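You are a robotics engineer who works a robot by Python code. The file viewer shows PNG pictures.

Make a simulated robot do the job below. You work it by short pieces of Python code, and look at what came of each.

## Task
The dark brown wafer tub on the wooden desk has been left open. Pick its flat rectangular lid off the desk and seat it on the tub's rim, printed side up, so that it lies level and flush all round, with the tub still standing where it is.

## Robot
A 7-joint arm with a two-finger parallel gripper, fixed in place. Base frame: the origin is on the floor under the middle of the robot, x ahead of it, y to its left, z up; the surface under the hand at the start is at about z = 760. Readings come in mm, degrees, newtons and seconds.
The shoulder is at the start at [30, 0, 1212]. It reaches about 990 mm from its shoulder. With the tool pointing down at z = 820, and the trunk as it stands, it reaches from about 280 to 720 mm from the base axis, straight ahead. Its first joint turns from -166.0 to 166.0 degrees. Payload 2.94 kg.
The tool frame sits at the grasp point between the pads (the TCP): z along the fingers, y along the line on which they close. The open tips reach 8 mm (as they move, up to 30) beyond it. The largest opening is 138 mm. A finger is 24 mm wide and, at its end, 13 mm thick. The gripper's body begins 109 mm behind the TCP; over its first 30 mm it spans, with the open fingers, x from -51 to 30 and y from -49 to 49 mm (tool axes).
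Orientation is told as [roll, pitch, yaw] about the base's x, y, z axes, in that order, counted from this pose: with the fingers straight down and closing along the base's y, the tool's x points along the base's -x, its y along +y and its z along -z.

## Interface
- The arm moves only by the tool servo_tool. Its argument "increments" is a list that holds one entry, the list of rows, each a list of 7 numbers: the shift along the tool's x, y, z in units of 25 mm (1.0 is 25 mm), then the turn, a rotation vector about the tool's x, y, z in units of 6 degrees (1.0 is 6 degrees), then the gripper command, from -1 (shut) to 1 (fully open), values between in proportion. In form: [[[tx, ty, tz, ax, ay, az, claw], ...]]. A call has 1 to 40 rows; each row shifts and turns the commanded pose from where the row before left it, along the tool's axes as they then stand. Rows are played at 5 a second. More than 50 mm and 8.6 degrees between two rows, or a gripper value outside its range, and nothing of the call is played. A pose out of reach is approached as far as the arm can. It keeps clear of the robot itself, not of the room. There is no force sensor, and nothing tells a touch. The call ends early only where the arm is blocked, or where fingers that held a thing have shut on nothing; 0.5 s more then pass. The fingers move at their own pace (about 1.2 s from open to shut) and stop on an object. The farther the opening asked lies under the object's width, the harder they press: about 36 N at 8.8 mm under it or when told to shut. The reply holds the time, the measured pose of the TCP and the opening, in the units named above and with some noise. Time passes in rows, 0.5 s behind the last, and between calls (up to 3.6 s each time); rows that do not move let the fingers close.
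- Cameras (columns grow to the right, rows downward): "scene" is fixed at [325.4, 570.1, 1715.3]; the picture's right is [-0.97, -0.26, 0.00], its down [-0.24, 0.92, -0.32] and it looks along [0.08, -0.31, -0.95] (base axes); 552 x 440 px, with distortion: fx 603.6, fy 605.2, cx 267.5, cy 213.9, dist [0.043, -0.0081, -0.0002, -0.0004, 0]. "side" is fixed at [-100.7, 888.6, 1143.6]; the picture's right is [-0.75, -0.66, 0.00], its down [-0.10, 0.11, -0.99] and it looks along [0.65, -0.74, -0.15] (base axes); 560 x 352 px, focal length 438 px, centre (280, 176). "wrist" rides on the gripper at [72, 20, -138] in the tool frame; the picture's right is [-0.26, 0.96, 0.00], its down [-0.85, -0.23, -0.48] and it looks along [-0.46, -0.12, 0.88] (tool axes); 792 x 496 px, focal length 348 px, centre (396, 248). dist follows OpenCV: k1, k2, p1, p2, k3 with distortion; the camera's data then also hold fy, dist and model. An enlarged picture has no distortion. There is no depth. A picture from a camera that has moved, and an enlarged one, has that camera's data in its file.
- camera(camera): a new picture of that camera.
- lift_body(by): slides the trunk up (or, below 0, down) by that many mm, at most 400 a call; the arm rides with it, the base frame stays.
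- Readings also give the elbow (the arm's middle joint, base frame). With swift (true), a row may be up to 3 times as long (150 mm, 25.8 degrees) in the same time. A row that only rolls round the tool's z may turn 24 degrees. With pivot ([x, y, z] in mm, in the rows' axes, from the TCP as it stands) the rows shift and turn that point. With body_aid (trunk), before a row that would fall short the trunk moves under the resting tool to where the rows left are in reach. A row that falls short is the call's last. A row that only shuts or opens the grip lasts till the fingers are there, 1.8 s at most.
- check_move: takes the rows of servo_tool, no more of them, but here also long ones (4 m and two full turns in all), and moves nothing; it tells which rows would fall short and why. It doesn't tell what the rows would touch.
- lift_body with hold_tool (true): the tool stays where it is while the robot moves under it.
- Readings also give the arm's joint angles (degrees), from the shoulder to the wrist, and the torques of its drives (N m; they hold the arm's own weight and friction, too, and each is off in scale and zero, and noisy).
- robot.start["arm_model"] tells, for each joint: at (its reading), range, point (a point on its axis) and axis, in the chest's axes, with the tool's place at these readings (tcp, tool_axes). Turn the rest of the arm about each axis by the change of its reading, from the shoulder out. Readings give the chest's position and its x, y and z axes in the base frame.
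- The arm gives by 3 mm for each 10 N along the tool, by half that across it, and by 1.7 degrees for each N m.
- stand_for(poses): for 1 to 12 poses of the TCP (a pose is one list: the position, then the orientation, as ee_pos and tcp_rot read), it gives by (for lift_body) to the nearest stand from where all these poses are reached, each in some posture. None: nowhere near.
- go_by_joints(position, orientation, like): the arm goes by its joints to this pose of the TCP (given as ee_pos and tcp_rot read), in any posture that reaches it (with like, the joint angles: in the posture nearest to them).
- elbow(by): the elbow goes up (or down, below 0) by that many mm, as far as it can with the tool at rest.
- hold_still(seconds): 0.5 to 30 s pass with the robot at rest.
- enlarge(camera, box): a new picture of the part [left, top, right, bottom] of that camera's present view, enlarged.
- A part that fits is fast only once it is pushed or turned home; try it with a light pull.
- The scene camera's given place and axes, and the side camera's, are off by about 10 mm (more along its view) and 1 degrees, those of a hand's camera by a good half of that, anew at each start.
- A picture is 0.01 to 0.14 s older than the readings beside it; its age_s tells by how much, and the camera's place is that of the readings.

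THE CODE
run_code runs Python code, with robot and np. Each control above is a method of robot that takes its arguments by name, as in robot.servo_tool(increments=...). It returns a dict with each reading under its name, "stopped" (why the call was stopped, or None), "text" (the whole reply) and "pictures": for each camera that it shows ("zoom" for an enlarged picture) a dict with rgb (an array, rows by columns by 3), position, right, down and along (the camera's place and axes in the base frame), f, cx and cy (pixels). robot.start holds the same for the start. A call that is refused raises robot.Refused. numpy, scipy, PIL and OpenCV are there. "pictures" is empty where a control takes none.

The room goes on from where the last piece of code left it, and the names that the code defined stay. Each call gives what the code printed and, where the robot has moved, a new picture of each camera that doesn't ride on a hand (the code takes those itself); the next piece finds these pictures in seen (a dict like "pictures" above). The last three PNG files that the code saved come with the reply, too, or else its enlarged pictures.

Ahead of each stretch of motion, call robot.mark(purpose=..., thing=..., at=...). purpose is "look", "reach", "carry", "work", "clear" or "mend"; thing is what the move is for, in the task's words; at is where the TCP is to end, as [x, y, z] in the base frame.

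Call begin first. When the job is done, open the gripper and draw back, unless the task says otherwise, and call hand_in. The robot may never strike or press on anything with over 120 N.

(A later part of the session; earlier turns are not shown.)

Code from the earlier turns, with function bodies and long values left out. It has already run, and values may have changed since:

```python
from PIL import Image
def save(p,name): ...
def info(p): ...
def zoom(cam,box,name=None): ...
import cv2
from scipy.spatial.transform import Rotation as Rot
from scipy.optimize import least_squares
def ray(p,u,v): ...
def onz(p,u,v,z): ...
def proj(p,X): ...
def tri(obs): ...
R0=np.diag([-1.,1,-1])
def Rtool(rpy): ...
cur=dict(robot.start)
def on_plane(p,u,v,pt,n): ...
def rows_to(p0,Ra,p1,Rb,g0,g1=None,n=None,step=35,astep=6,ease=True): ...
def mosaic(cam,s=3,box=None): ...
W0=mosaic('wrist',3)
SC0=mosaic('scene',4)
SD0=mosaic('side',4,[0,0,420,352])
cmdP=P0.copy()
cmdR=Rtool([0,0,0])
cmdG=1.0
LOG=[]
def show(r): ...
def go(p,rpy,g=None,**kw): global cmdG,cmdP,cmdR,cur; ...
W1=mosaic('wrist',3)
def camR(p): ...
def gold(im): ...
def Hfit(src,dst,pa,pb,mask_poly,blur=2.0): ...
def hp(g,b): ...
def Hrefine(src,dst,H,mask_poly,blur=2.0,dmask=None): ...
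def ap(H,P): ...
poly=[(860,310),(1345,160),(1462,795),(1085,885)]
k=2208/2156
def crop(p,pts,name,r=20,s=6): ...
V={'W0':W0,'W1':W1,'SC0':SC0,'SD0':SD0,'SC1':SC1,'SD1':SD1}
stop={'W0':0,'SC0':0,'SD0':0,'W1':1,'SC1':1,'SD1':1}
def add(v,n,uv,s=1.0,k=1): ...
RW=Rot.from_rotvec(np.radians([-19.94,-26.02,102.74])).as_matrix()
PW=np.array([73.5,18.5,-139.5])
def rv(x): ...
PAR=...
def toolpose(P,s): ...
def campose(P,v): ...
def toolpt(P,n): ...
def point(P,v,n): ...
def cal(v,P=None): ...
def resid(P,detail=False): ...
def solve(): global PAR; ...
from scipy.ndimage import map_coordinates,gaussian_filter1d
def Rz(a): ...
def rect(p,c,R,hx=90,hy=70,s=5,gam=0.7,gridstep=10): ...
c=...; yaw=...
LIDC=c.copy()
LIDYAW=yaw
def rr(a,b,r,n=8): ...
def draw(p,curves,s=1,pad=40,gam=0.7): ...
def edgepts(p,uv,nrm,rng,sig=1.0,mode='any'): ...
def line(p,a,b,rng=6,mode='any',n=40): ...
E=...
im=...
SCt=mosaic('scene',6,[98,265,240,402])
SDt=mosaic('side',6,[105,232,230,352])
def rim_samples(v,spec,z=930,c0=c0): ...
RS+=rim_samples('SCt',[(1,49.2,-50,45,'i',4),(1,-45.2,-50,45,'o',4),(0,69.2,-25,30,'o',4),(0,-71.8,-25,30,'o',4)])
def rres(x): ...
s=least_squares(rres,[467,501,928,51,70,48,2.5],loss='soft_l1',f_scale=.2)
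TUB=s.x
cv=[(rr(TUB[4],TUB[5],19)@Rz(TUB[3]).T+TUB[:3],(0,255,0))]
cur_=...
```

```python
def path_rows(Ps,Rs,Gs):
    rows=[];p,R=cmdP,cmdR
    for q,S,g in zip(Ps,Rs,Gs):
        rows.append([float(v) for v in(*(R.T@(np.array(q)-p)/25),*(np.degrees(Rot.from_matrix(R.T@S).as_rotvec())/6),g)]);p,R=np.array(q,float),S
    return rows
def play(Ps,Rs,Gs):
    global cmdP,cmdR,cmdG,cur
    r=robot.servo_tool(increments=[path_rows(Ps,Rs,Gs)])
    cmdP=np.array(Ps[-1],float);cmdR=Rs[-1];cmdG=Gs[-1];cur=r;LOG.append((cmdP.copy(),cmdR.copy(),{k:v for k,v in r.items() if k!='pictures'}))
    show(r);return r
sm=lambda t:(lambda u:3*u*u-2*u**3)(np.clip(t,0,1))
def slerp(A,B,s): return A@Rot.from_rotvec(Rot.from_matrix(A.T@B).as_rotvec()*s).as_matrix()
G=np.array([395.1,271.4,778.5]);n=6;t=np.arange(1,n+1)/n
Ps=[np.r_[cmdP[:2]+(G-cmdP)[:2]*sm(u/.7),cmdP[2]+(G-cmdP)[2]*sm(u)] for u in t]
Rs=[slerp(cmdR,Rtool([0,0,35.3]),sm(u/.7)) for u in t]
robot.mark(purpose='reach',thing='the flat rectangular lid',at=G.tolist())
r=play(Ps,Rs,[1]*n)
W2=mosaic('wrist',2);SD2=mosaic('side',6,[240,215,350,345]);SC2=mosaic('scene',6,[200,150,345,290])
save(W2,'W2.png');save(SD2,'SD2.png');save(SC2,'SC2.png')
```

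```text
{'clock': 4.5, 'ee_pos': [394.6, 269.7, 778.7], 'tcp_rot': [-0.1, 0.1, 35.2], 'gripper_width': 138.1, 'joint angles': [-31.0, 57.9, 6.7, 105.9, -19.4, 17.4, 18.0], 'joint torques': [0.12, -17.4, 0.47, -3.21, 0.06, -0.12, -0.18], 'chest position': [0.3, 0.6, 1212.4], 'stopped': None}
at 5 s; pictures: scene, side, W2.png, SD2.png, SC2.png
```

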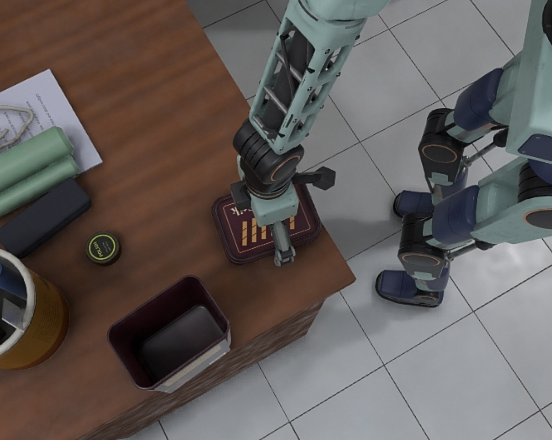

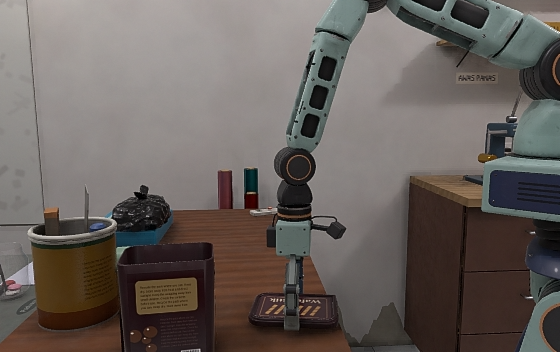

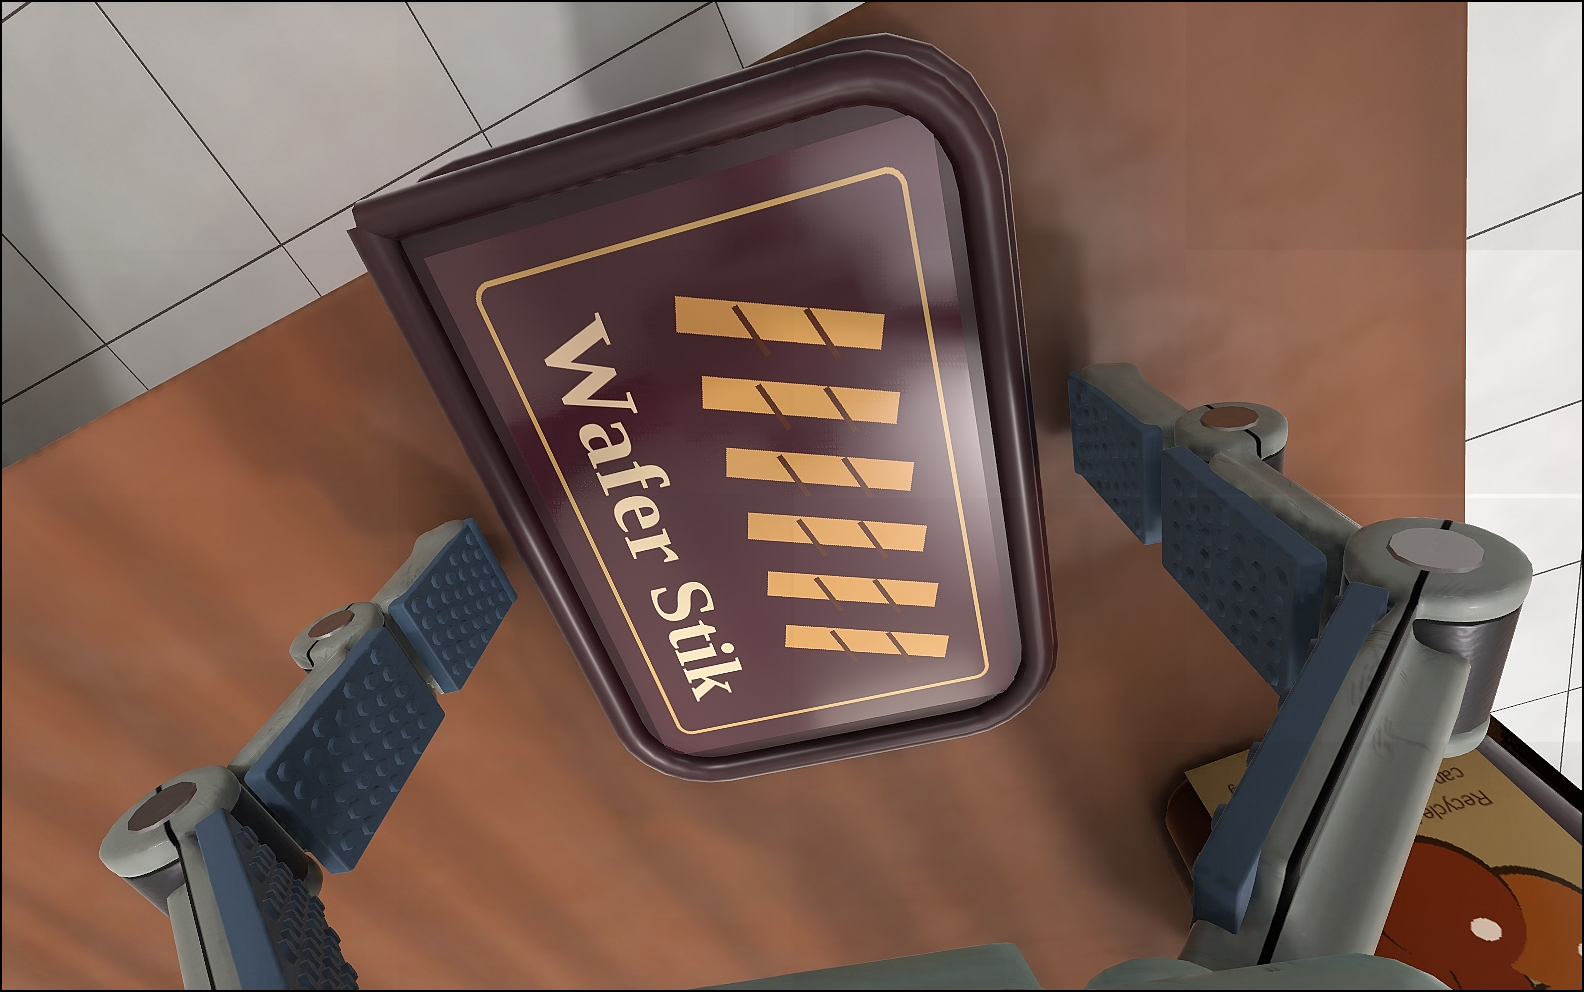

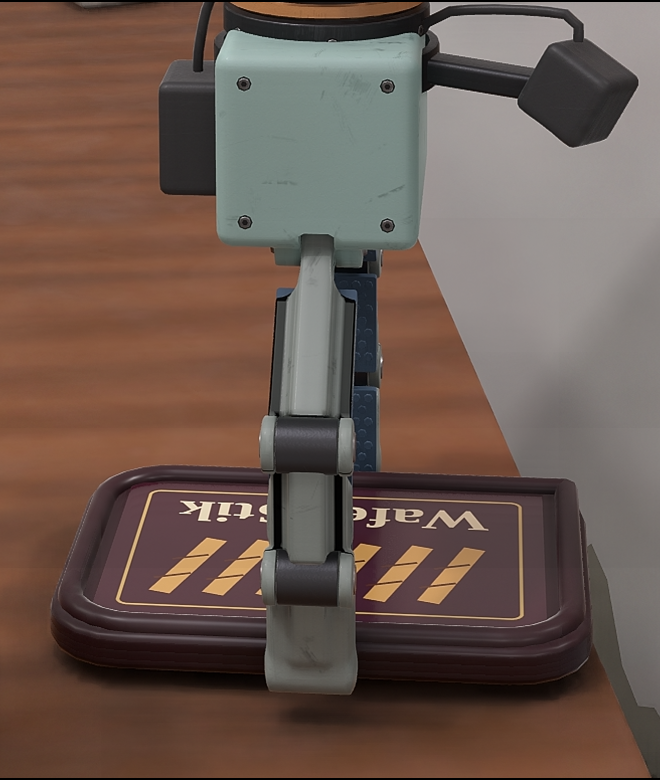

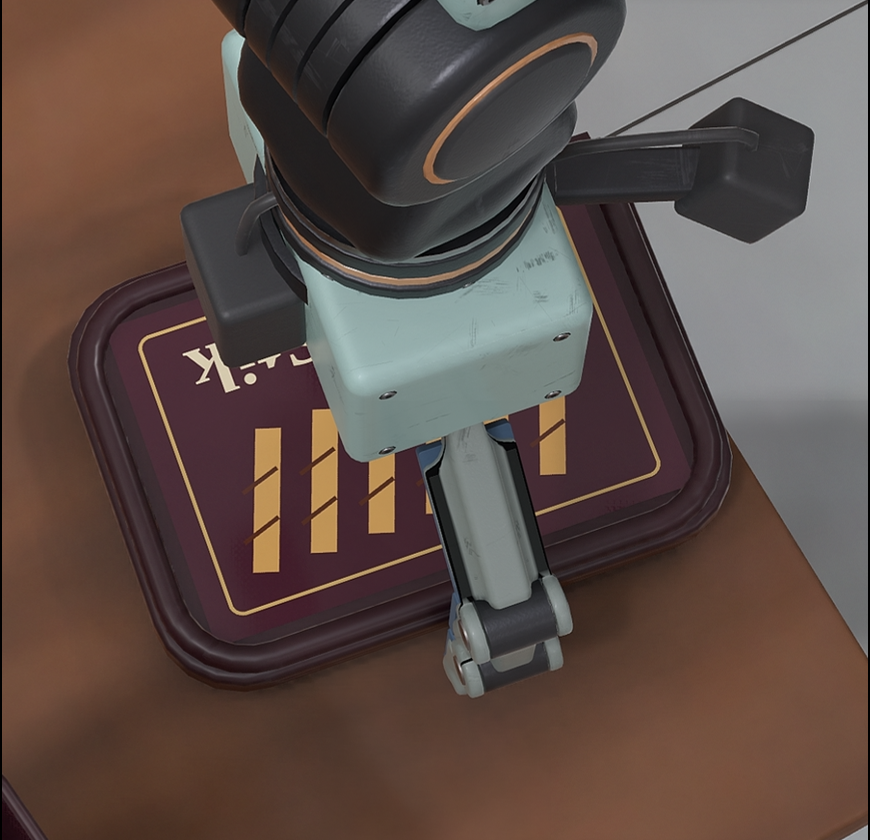

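```python
C1=cal('W1')
LG=np.array([[-60,-40,0],[-60,40,0],[60,40,0],[60,-40,0],[0,0,0],[0,40,0],[0,-40,0],[60,0,0],[-60,0,0]],float)
LGuv=proj(C1,LG@Rz(LIDYAW).T+LIDC)
def toolcam(p):
    d=PAR['wrist'];R=rv(d[3:])@RW;q=dict(p);q.update(position=PW+d[:3],right=R[:,0],down=R[:,1],along=R[:,2]);return q
def lid_in_tool(p,guess=(0,0,2)):
    q=toolcam(p);f=lambda x:proj(q,LG@(rv(x[3:])@R0).T+x[:3])
    x0=np.r_[guess,0,0,0.]
    H,cc=Hfit(W1,p,LGuv[:4],f(x0)[:4],poly,4)
    H,cc=Hrefine(W1,p,H,poly,2)
    uv=ap(H,LGuv);s=least_squares(lambda x:(f(x)-uv).ravel(),x0)
    print('lid in tool',s.x,'cc',round(cc,3),'rms',s.fun.std().round(2));return s.x,H
x,H2=lid_in_tool(W2)
if abs(x[1])<2 and abs(x[2]-2)<1.5:
    robot.mark(purpose='reach',thing='the flat rectangular lid',at=cmdP.tolist())
    r=play([cmdP]*4,[cmdR]*4,[0.85,0.72,0.55,0.55])
    W3=mosaic('wrist',2);SD3=mosaic('side',6,[240,215,350,345]);save(W3,'W3.png');save(SD3,'SD3.png')
    x3,_=lid_in_tool(W3)
```

```text
lid in tool [-0.38 -0.36  1.15 -0.06 -0.14 -0.11] cc 0.993 rms 0.01
{'clock': 6.1, 'ee_pos': [394.6, 269.8, 779.2], 'tcp_rot': [-0.2, 0.1, 35.2], 'gripper_width': 122.0, 'joint angles': [-31.2, 57.8, 6.5, 106.0, -19.4, 17.4, 18.1], 'joint torques': [1.03, -16.41, 0.73, -3.25, 0.03, -0.02, -0.24], 'chest position': [0.3, 0.6, 1212.4], 'stopped': None}
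lid in tool [-0.32 -0.17  1.66 -0.25 -0.09 -0.08] cc 0.992 rms 0.01
at 6 s; pictures: scene, side, W3.png, SD3.png
```

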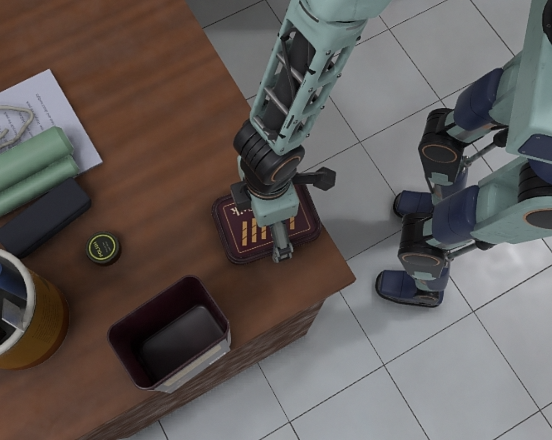

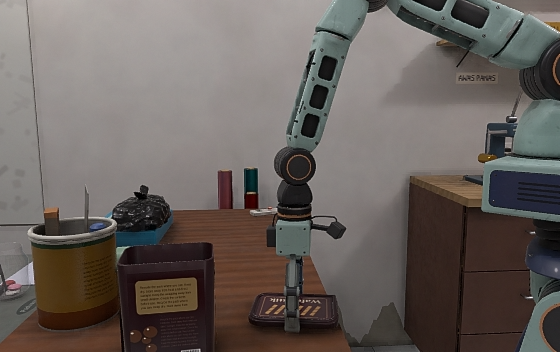

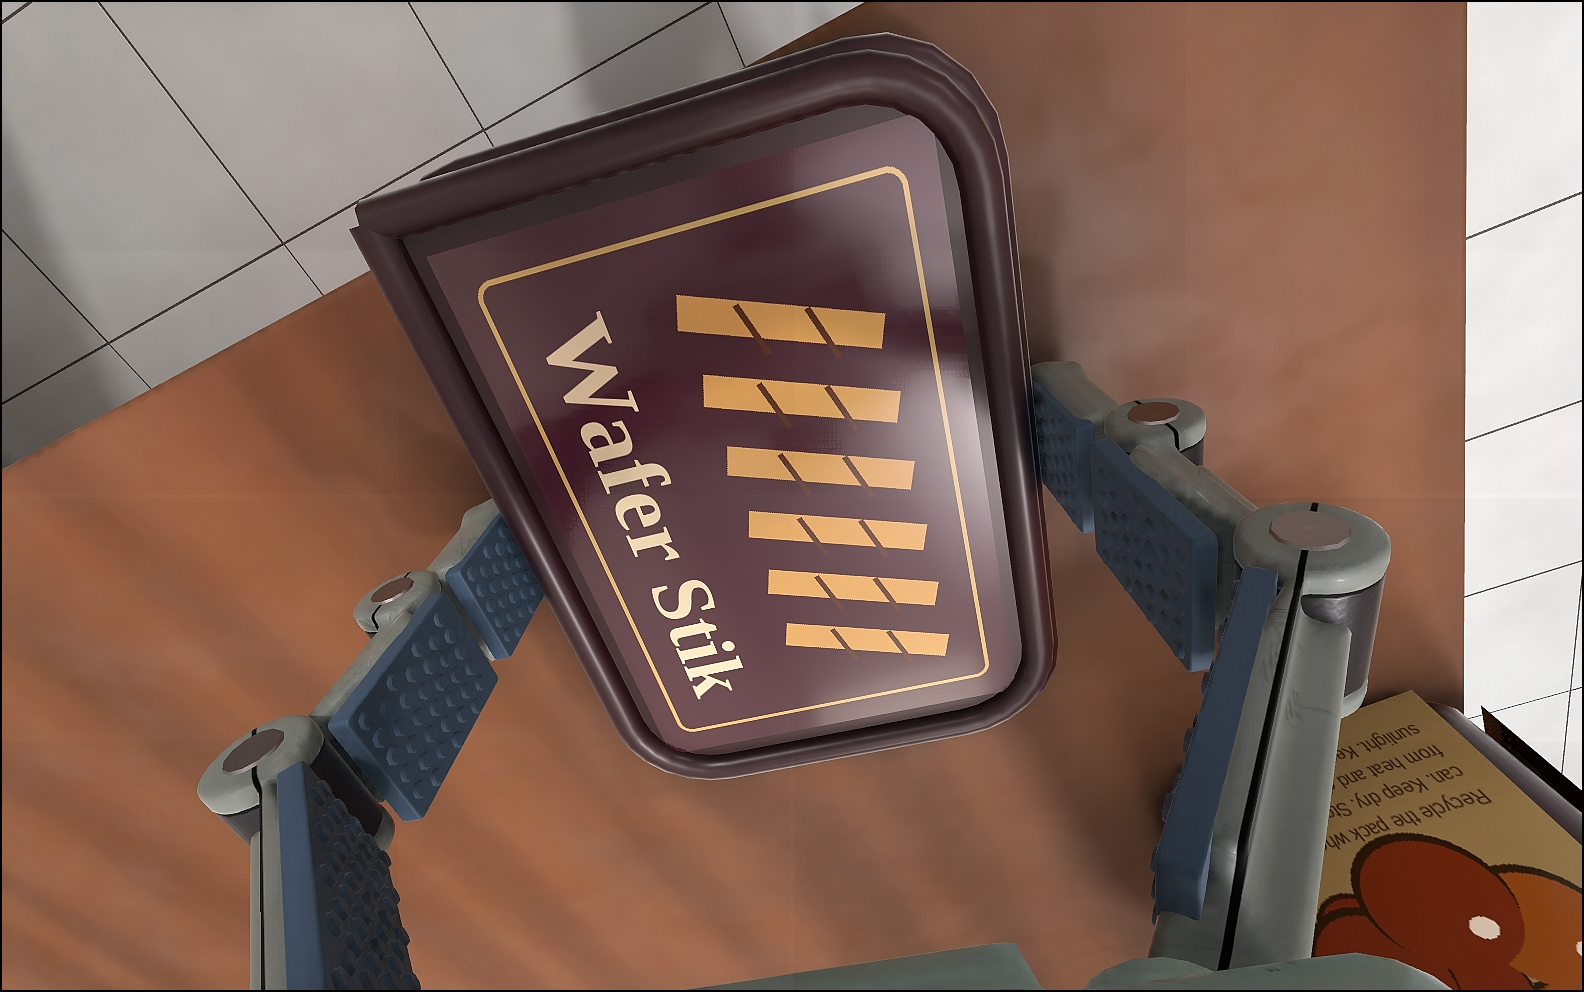

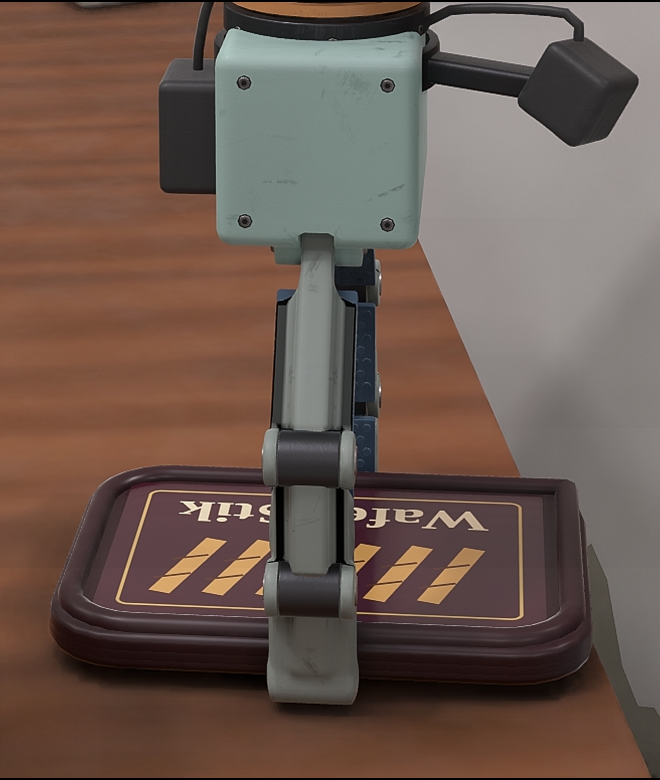

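```python
RT=Rz(TUB[3]);
def tool_for(lidc,x):
    R=RT@(rv(x[3:])@R0).T
    return np.array(lidc)-R@x[:3],R
Hp,HR=tool_for([TUB[0],TUB[1],958],np.r_[x3[:3],0,0,x3[5]])
A=cmdP.copy();D=Hp-A
B=[A,A+[0,0,190],A+[D[0]*.0,D[1]*.0,250],Hp+[-D[0]*.1,-D[1]*.1,65],Hp]
from math import comb
u=np.linspace(0,1,400);cv=sum(comb(4,i)*(u**i*(1-u)**(4-i))[:,None]*B[i] for i in range(5))
L=np.r_[0,np.cumsum(np.linalg.norm(np.diff(cv,axis=0),axis=1))]
n=18;Ps=np.stack([np.interp(sm(np.arange(1,n+1)/n)*L[-1],L,cv[:,i]) for i in range(3)],1)
Rs=[slerp(cmdR,HR,sm((i+1-2)/(n-4))) for i in range(n)]
lat=np.linalg.norm(Ps[:,:2]-A[:2],axis=1);print(np.c_[lat,Ps[:,2]])
assert (Ps[lat>55,2]>957).all()
ck=robot.check_move(increments=[path_rows(Ps,Rs,[cmdG]*n)])['text'];print(ck)
assert 'every row' in ck
robot.mark(purpose='carry',thing='the flat rectangular lid',at=Hp.tolist())
r=play(Ps,Rs,[cmdG]*n)
W4=mosaic('wrist',2);SD4=mosaic('side',6,[95,150,235,310]);SC4=mosaic('scene',6,[70,240,240,410])
save(W4,'W4.png');save(SD4,'SD4.png');save(SC4,'SC4.png');x4,_=lid_in_tool(W4);print(Hp)
```

```text
[[   0.    782.3 ]
 [   0.01  793.13]
 [   0.07  810.11]
 [   0.37  832.35]
 [   1.37  858.96]
 [   4.05  888.98]
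 [  10.36  921.12]
 [  23.57  952.92]
 [  46.75  979.42]
 [  77.85  996.02]
 [ 111.53 1003.32]
 [ 144.27 1003.99]
 [ 174.12 1000.  ]
 [ 199.67  992.59]
 [ 219.58  982.75]
 [ 232.64  971.99]
 [ 238.83  963.14]
 [ 240.36  959.66]]
every row is in reach
{'clock': 10.0, 'ee_pos': [464.2, 499.8, 959.8], 'tcp_rot': [0.0, 0.1, 50.9], 'gripper_width': 122.0, 'joint angles': [-41.1, 62.6, 17.8, 54.4, -17.4, 65.2, 6.2], 'joint torques': [0.83, -22.09, 1.32, -6.96, -0.01, -0.13, -0.14], 'chest position': [0.3, 0.6, 1212.4], 'stopped': None}
lid in tool [-0.32 -0.23  1.23 -0.75 -0.02 -0.01] cc 0.981 rms 0.03
[463.89 501.71 959.66]
at 10 s; pictures: scene, side, W4.png, SD4.png, SC4.png
```

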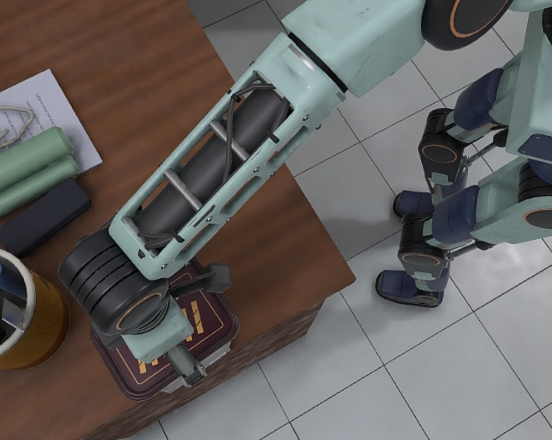

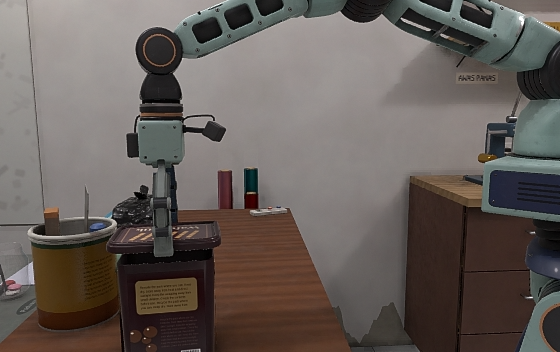

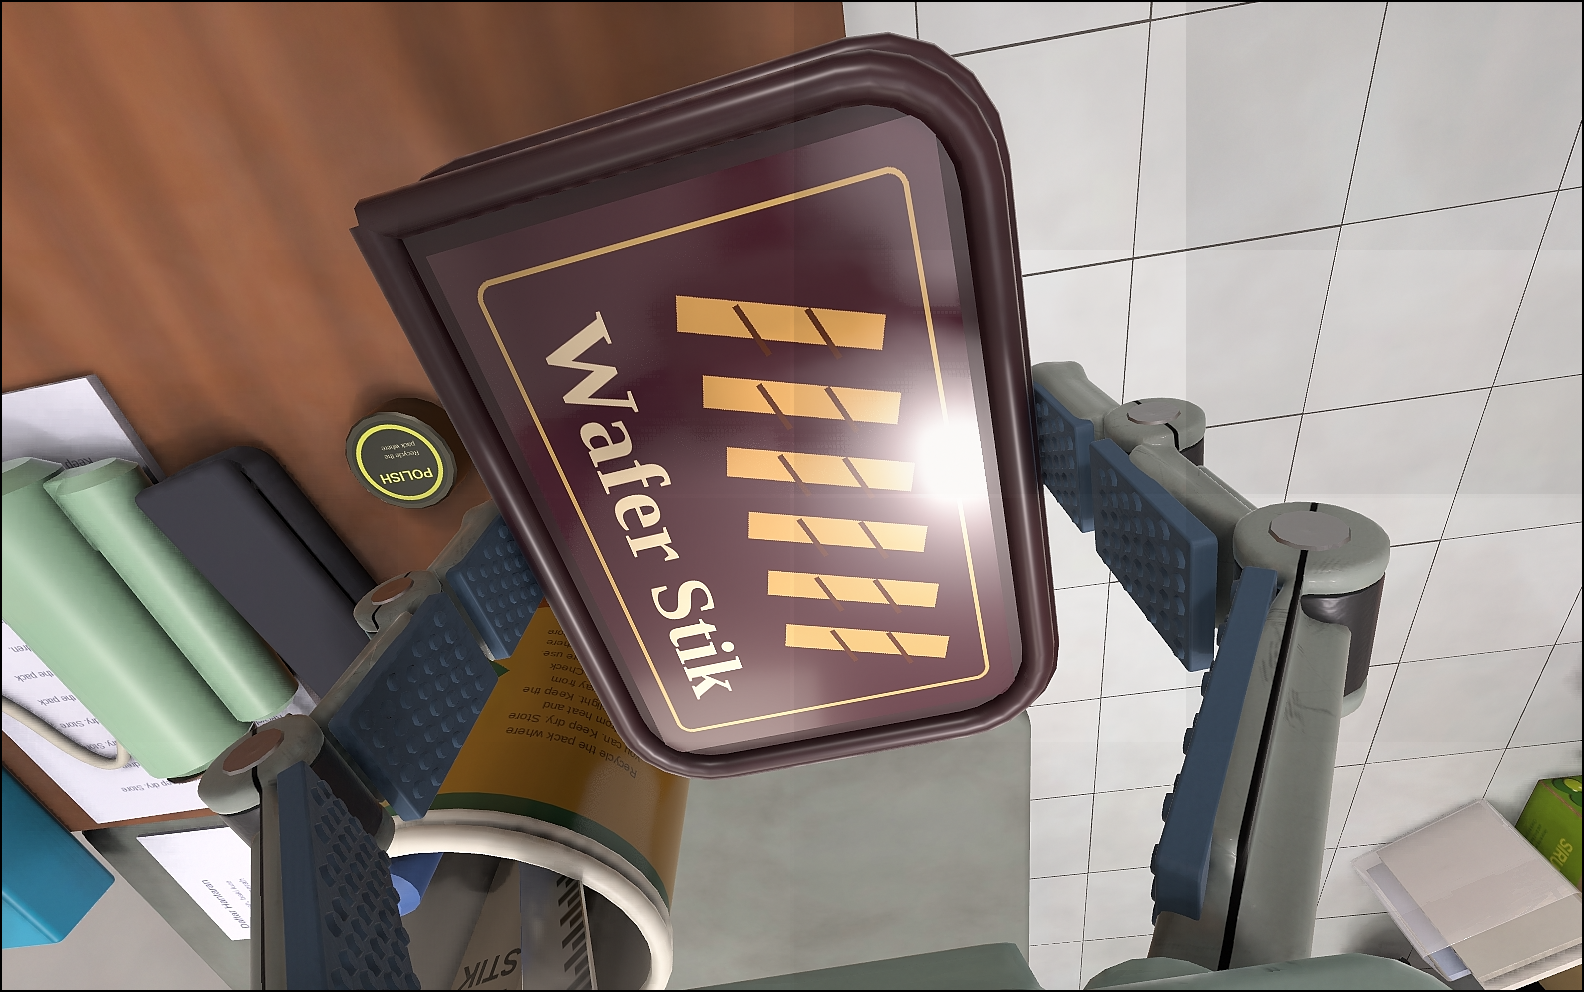

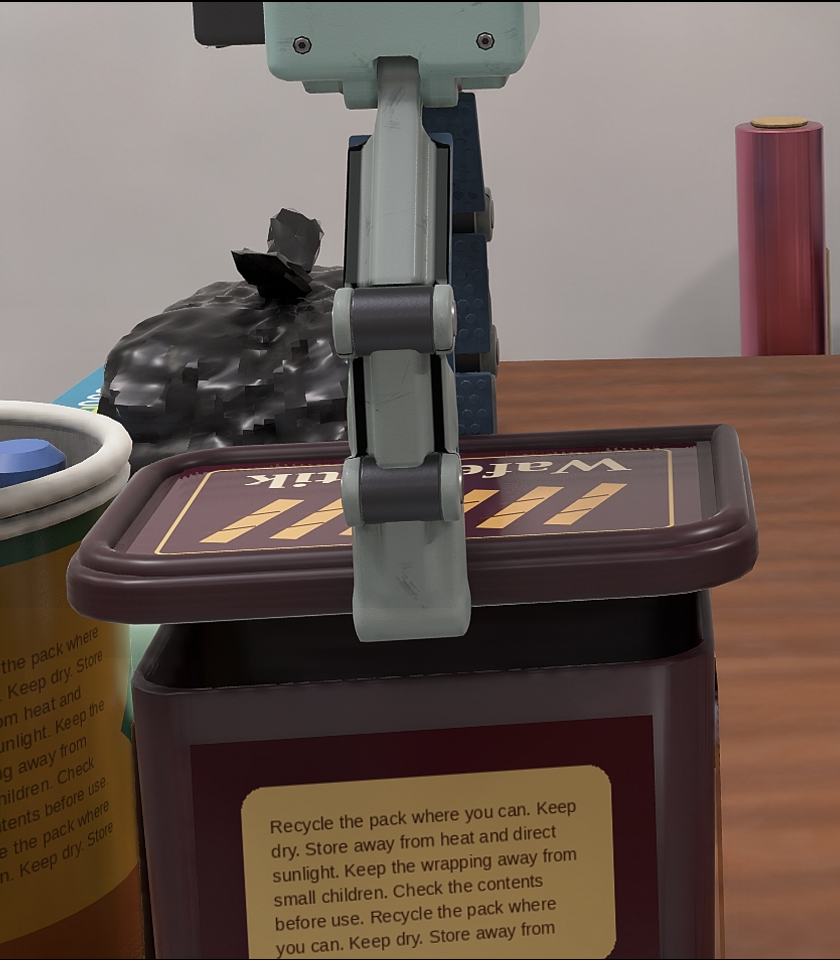

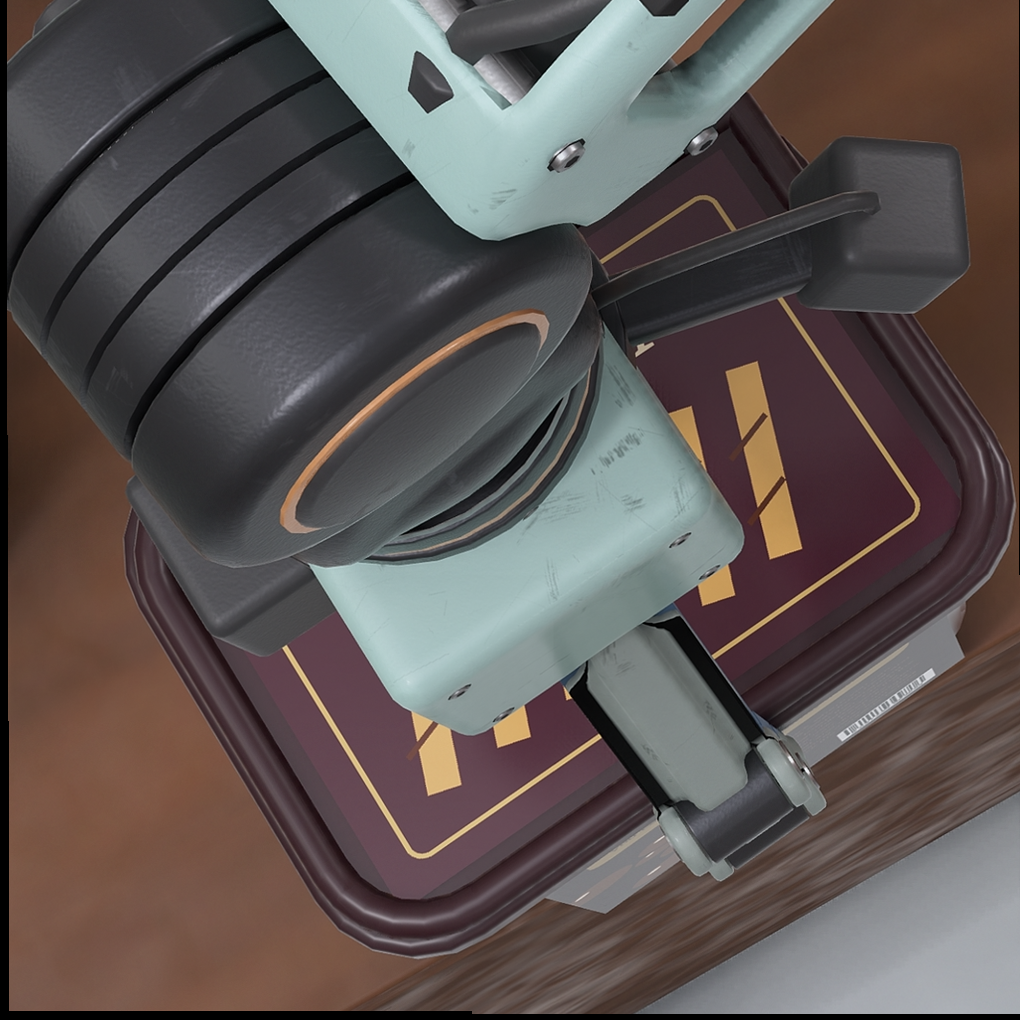

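```python
def calp(p):
    d=PAR[p['cam']];R=rv(d[3:])@camR(p);q=dict(p);q.update(position=p['position']+d[:3],right=R[:,0],down=R[:,1],along=R[:,2]);return q
FP=[];FT=[]
for s_ in(1,-1):
    for x in np.arange(-55,55.1,2.5): FP.append([x,s_*41.73,0]);FT.append([1,0,0])
    for y in np.arange(-35,35.1,2.5): FP.append([s_*61.66,y,0]);FT.append([0,1,0])
FP=np.array(FP);FT=np.array(FT,float)
def lid_fit(cams,c,R,rngs=(12,5,4),verbose=True):
    x=np.r_[c,0,0,0.]
    W_=lambda x,Q:Q@(R@rv(x[3:])).T+x[:3]
    for rng in rngs:
        M=[]
        for p in cams:
            im=np.asarray(p['rgb']).astype(float);g=im[...,1];y=im[...,0]-im[...,2]
            uv=proj(p,W_(x,FP));tg=proj(p,W_(x,FP+FT))-uv;tg/=np.linalg.norm(tg,axis=1)[:,None];nr=np.c_[-tg[:,1],tg[:,0]]
            t=np.arange(-rng-3,rng+3.01,.25);I=[];E=[]
            for i in range(len(FP)):
                Q=uv[i]+t[:,None,None]*nr[i]+np.arange(-2,3)[None,:,None]*tg[i]
                a=map_coordinates(g,[Q[...,1],Q[...,0]],order=1).mean(1);b=map_coordinates(y,[Q[...,1],Q[...,0]],order=1).mean(1)
                j=np.argmax(a);base=max(a[:4].mean(),a[-4:].mean())
                if a[j]-base<35 or b[j]<25 or abs(a[:4].mean()-a[-4:].mean())>15: continue
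                w=np.clip(a-(a[j]+base)/2,0,None);I.append(i);E.append(uv[i]+nr[i]*(w@t)/w.sum())
            M.append((p,I,np.array(E),nr[I]))
        f=lambda x:np.concatenate([((proj(p,W_(x,FP[I]))-E)*N).sum(1) for p,I,E,N in M])
        s=least_squares(f,x,loss='soft_l1',f_scale=.3);x=s.x
    if verbose: print('n',[len(m[1]) for m in M],'rms',s.fun.std().round(2),'pose',x,'sd',np.sqrt(np.diag(np.linalg.inv(s.jac.T@s.jac)))*.3)
    return x
xw=lid_fit([calp(SC4),calp(SD4)],[TUB[0],TUB[1],958],RT);print('offset in tub axes',RT.T@(xw[:3]-TUB[:3]))
for p in (W2,W3,W4): lid_fit([toolcam(p)],[-.3,-.2,1.5],R0,rngs=(8,8))
Rl=RT@rv(xw[3:])
cv=[(rr(61.66,41.73,3)@Rl.T+xw[:3],(0,255,0)),(rr(83,61.2,28)@Rl.T+xw[:3]-[0,0,6],(0,255,255)),(rr(TUB[4],TUB[5],18)@RT.T+TUB[:3],(255,255,0))]
Image.fromarray(draw(calp(SD4),cv,2)).save('a.png');Image.fromarray(draw(calp(SC4),cv,1)).save('b.png')
```

```text
n [85, 73] rms 0.25 pose [464.62 501.57 959.69   0.92   0.05  -0.19] sd [0.01 0.01 0.05 0.05 0.05 0.02]
offset in tub axes [ 0.03 -0.49 33.56]
n [131] rms 0.04 pose [-0.38 -0.35  1.17  0.03 -0.16  0.12] sd [0.01 0.01 0.03 0.05 0.02 0.01]
n [131] rms 0.04 pose [-0.32 -0.16  1.68  0.22 -0.11  0.09] sd [0.01 0.01 0.03 0.05 0.03 0.01]
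n [132] rms 0.04 pose [-0.32 -0.23  1.25  0.71 -0.04  0.03] sd [0.01 0.01 0.03 0.05 0.02 0.01]
at 10 s; pictures: a.png, b.png
```

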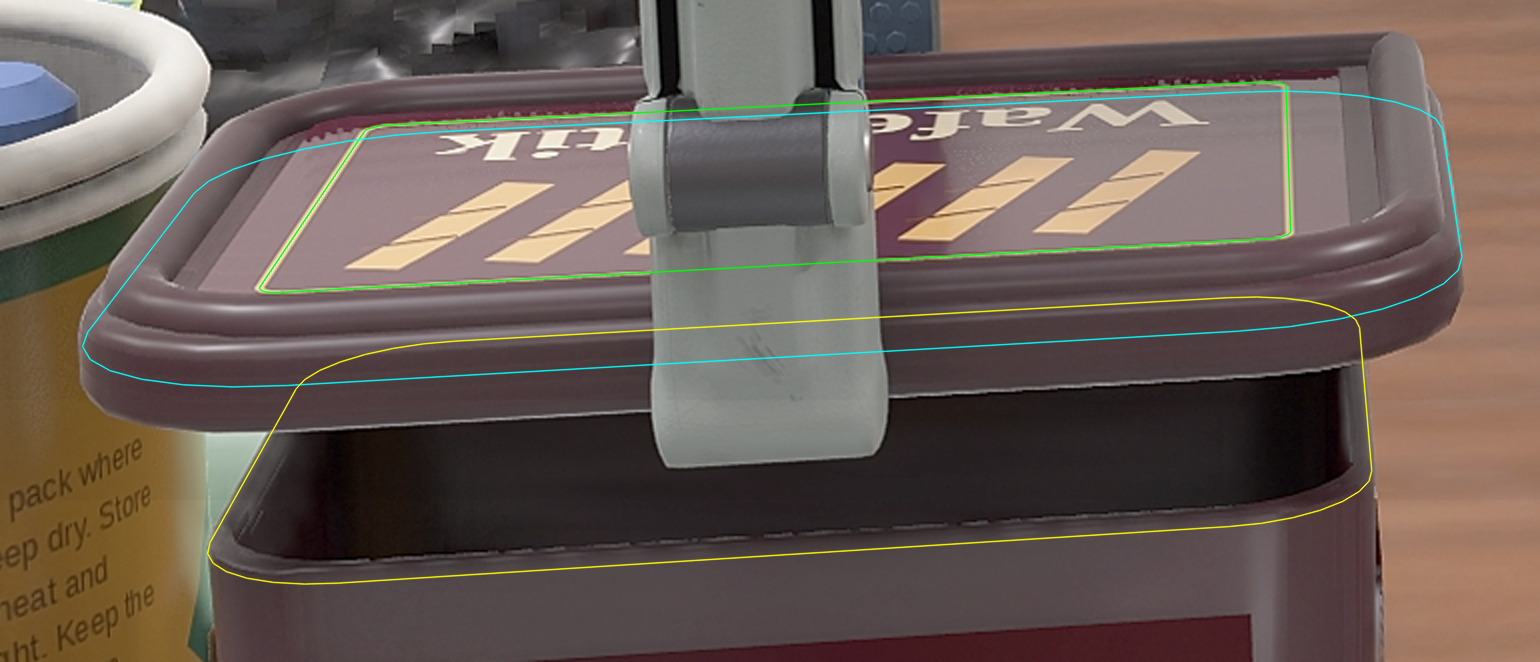

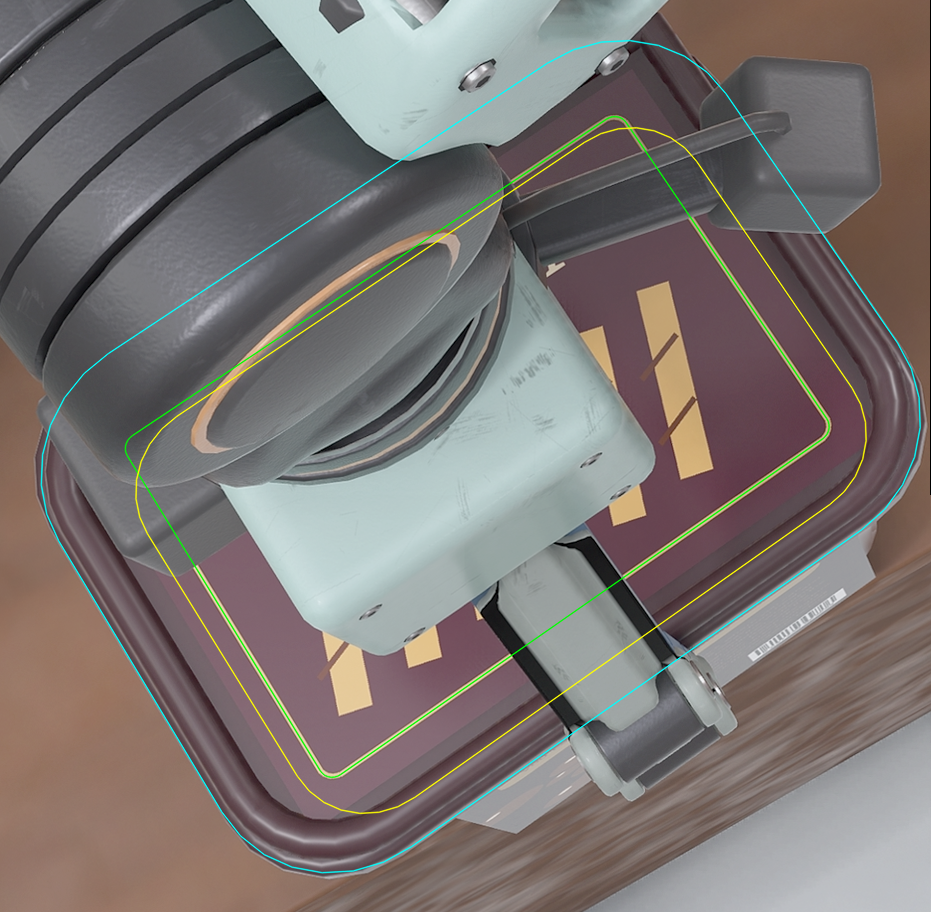

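```python
Rn=RT@rv([-0.8,0,0.19])@RT.T@cmdR
Pn=cmdP+np.r_[(TUB[:2]-xw[:2]),0];Pn[2]=939.5
n=6;t=np.arange(1,n+1)/n
Ps=[np.r_[cmdP[:2]+(Pn-cmdP)[:2]*sm(u/.5),cmdP[2]+(Pn-cmdP)[2]*sm(u)] for u in t];Rs=[slerp(cmdR,Rn,sm(u/.5)) for u in t]
robot.mark(purpose='carry',thing='the flat rectangular lid',at=Pn.tolist())
r=play(Ps,Rs,[cmdG]*n)
def tubshift(sd,sc):
    o=[]
    for a,b,(x0,y0,x1,y1) in((SD4,sd,(250,790,610,940)),(SC4,sc,(835,665,945,745))):
        A=gold(a['rgb'])[y0:y1,x0:x1];Bm=gold(b['rgb'])[y0-15:y1+15,x0-15:x1+15]
        m=cv2.matchTemplate(Bm,A,cv2.TM_CCOEFF_NORMED);j,i=np.unravel_index(m.argmax(),m.shape);o.append((int(i-15),int(j-15),round(float(m.max()),2)))
    print('tub shift px',o)
def look(z,wrist=True):
    sd=mosaic('side',6,[95,150,235,310]);sc=mosaic('scene',6,[70,240,240,410])
    save(sd,'sd.png');save(sc,'sc.png')
    x=lid_fit([calp(sc),calp(sd)],[TUB[0],TUB[1],z],RT);print('offset in tub axes',RT.T@(x[:3]-TUB[:3]));tubshift(sd,sc)
    if wrist:
        w=mosaic('wrist',2);lid_fit([toolcam(w)],[-.3,-.2,1.2],R0,rngs=(10,8,8))
    return sd,sc,x
SD5,SC5,x5=look(940)
```

```text
{'clock': 11.4, 'ee_pos': [464.7, 501.2, 941.4], 'tcp_rot': [-0.7, 0.0, 51.1], 'gripper_width': 122.0, 'joint angles': [-41.8, 64.3, 17.2, 54.1, -18.1, 63.8, 6.4], 'joint torques': [0.64, -20.93, 1.65, -6.37, 0.06, -0.05, -0.2], 'chest position': [0.2, 0.5, 1212.5], 'stopped': None}
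n [75, 62] rms 0.19 pose [464.88 502.48 940.45   0.18  -0.14   0.31] sd [0.01 0.01 0.05 0.06 0.05 0.02]
offset in tub axes [ 0.9  -0.12 14.32]
tub shift px [(0, 0, 0.97), (0, 0, 0.83)]
n [131] rms 0.04 pose [-0.32 -0.23  1.25  0.71 -0.04  0.03] sd [0.01 0.01 0.03 0.05 0.02 0.01]
at 11 s; pictures: scene, side, sd.png, sc.png
```

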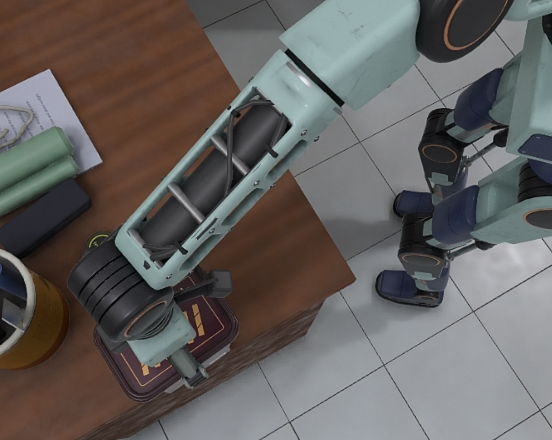

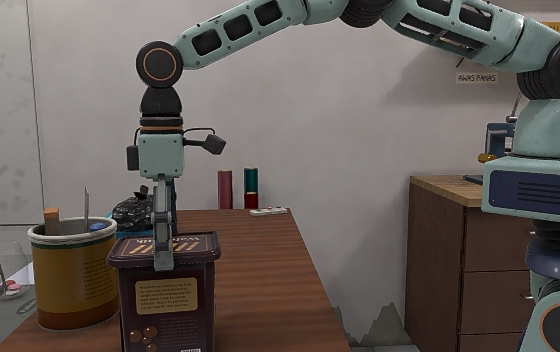

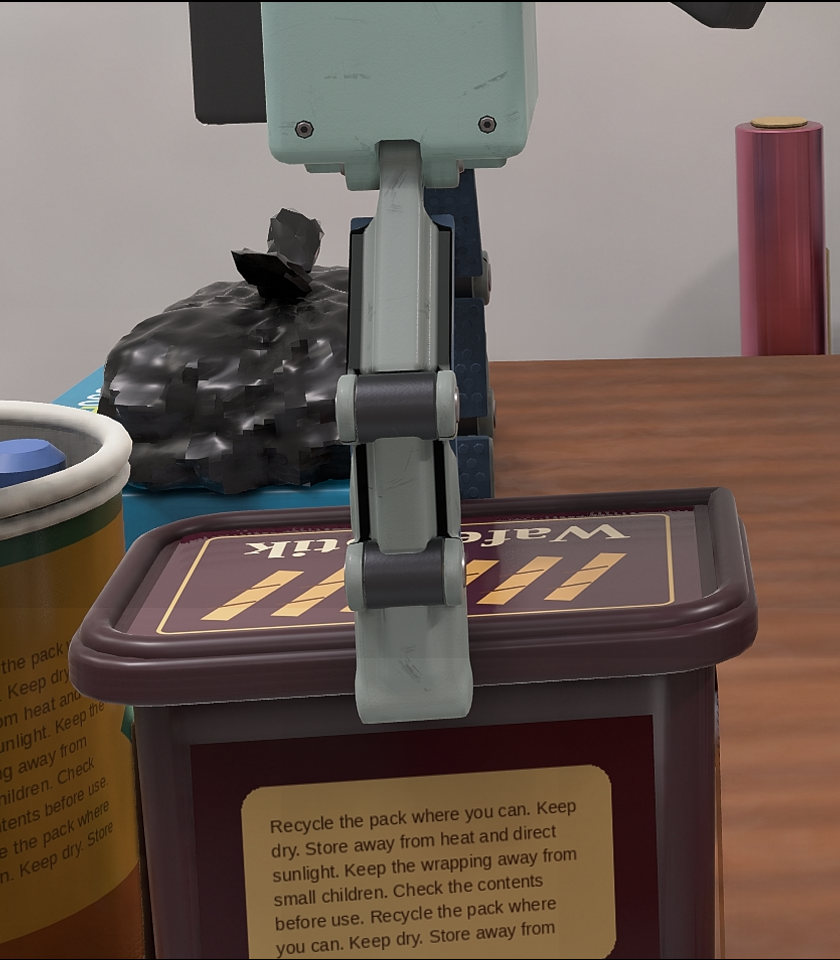

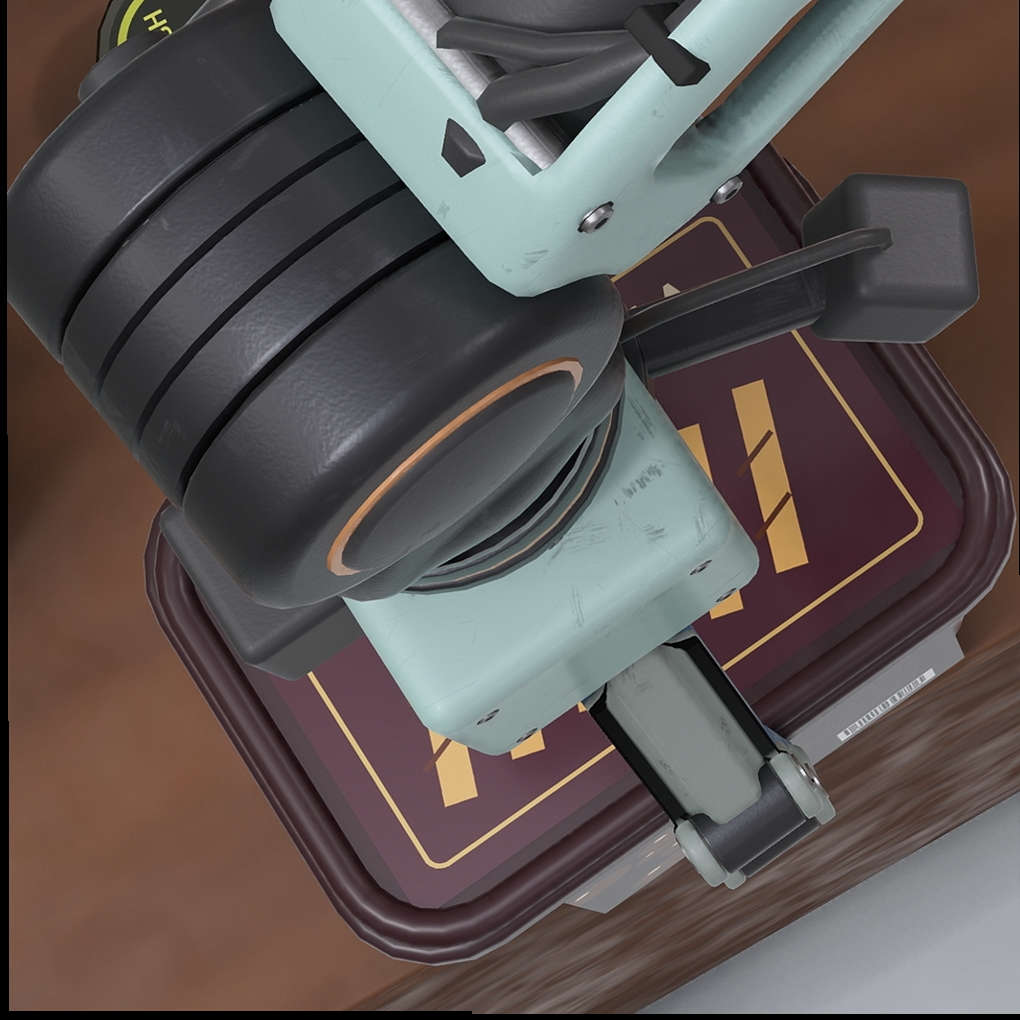

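```python
Pn=cmdP+RT@[-0.7,0.1,0];Pn[2]=930.5;Rn=RT@rv([-0.1,0.1,-0.2])@RT.T@cmdR
n=5;t=np.arange(1,n+1)/n
Ps=[np.r_[cmdP[:2]+(Pn-cmdP)[:2]*sm(u/.3),cmdP[2]+(Pn-cmdP)[2]*sm(u)] for u in t];Rs=[slerp(cmdR,Rn,sm(u/.3)) for u in t]
robot.mark(purpose='work',thing='the flat rectangular lid',at=Pn.tolist())
r=play(Ps,Rs,[cmdG]*n)
SD6,SC6,x6=look(r['ee_pos'][2])
```

```text
{'clock': 12.5, 'ee_pos': [463.7, 500.2, 941.0], 'tcp_rot': [-0.6, 0.0, 51.0], 'gripper_width': 122.0, 'joint angles': [-41.9, 64.6, 17.1, 53.9, -18.0, 63.8, 6.6], 'joint torques': [-0.07, -10.92, 0.55, -1.6, 0.22, -0.36, 0.01], 'chest position': [-1.9, -1.7, 1212.4], 'stopped': None}
n [75, 62] rms 0.21 pose [463.88 502.15 940.32   0.15  -0.12   0.07] sd [0.01 0.01 0.04 0.06 0.05 0.02]
offset in tub axes [ 0.01  0.45 14.18]
tub shift px [(0, 0, 0.98), (0, 0, 0.79)]
n [130] rms 0.04 pose [-0.33 -0.23  1.21  0.71 -0.03  0.03] sd [0.01 0.01 0.03 0.05 0.03 0.01]
at 13 s; pictures: scene, side, sd.png, sc.png
```

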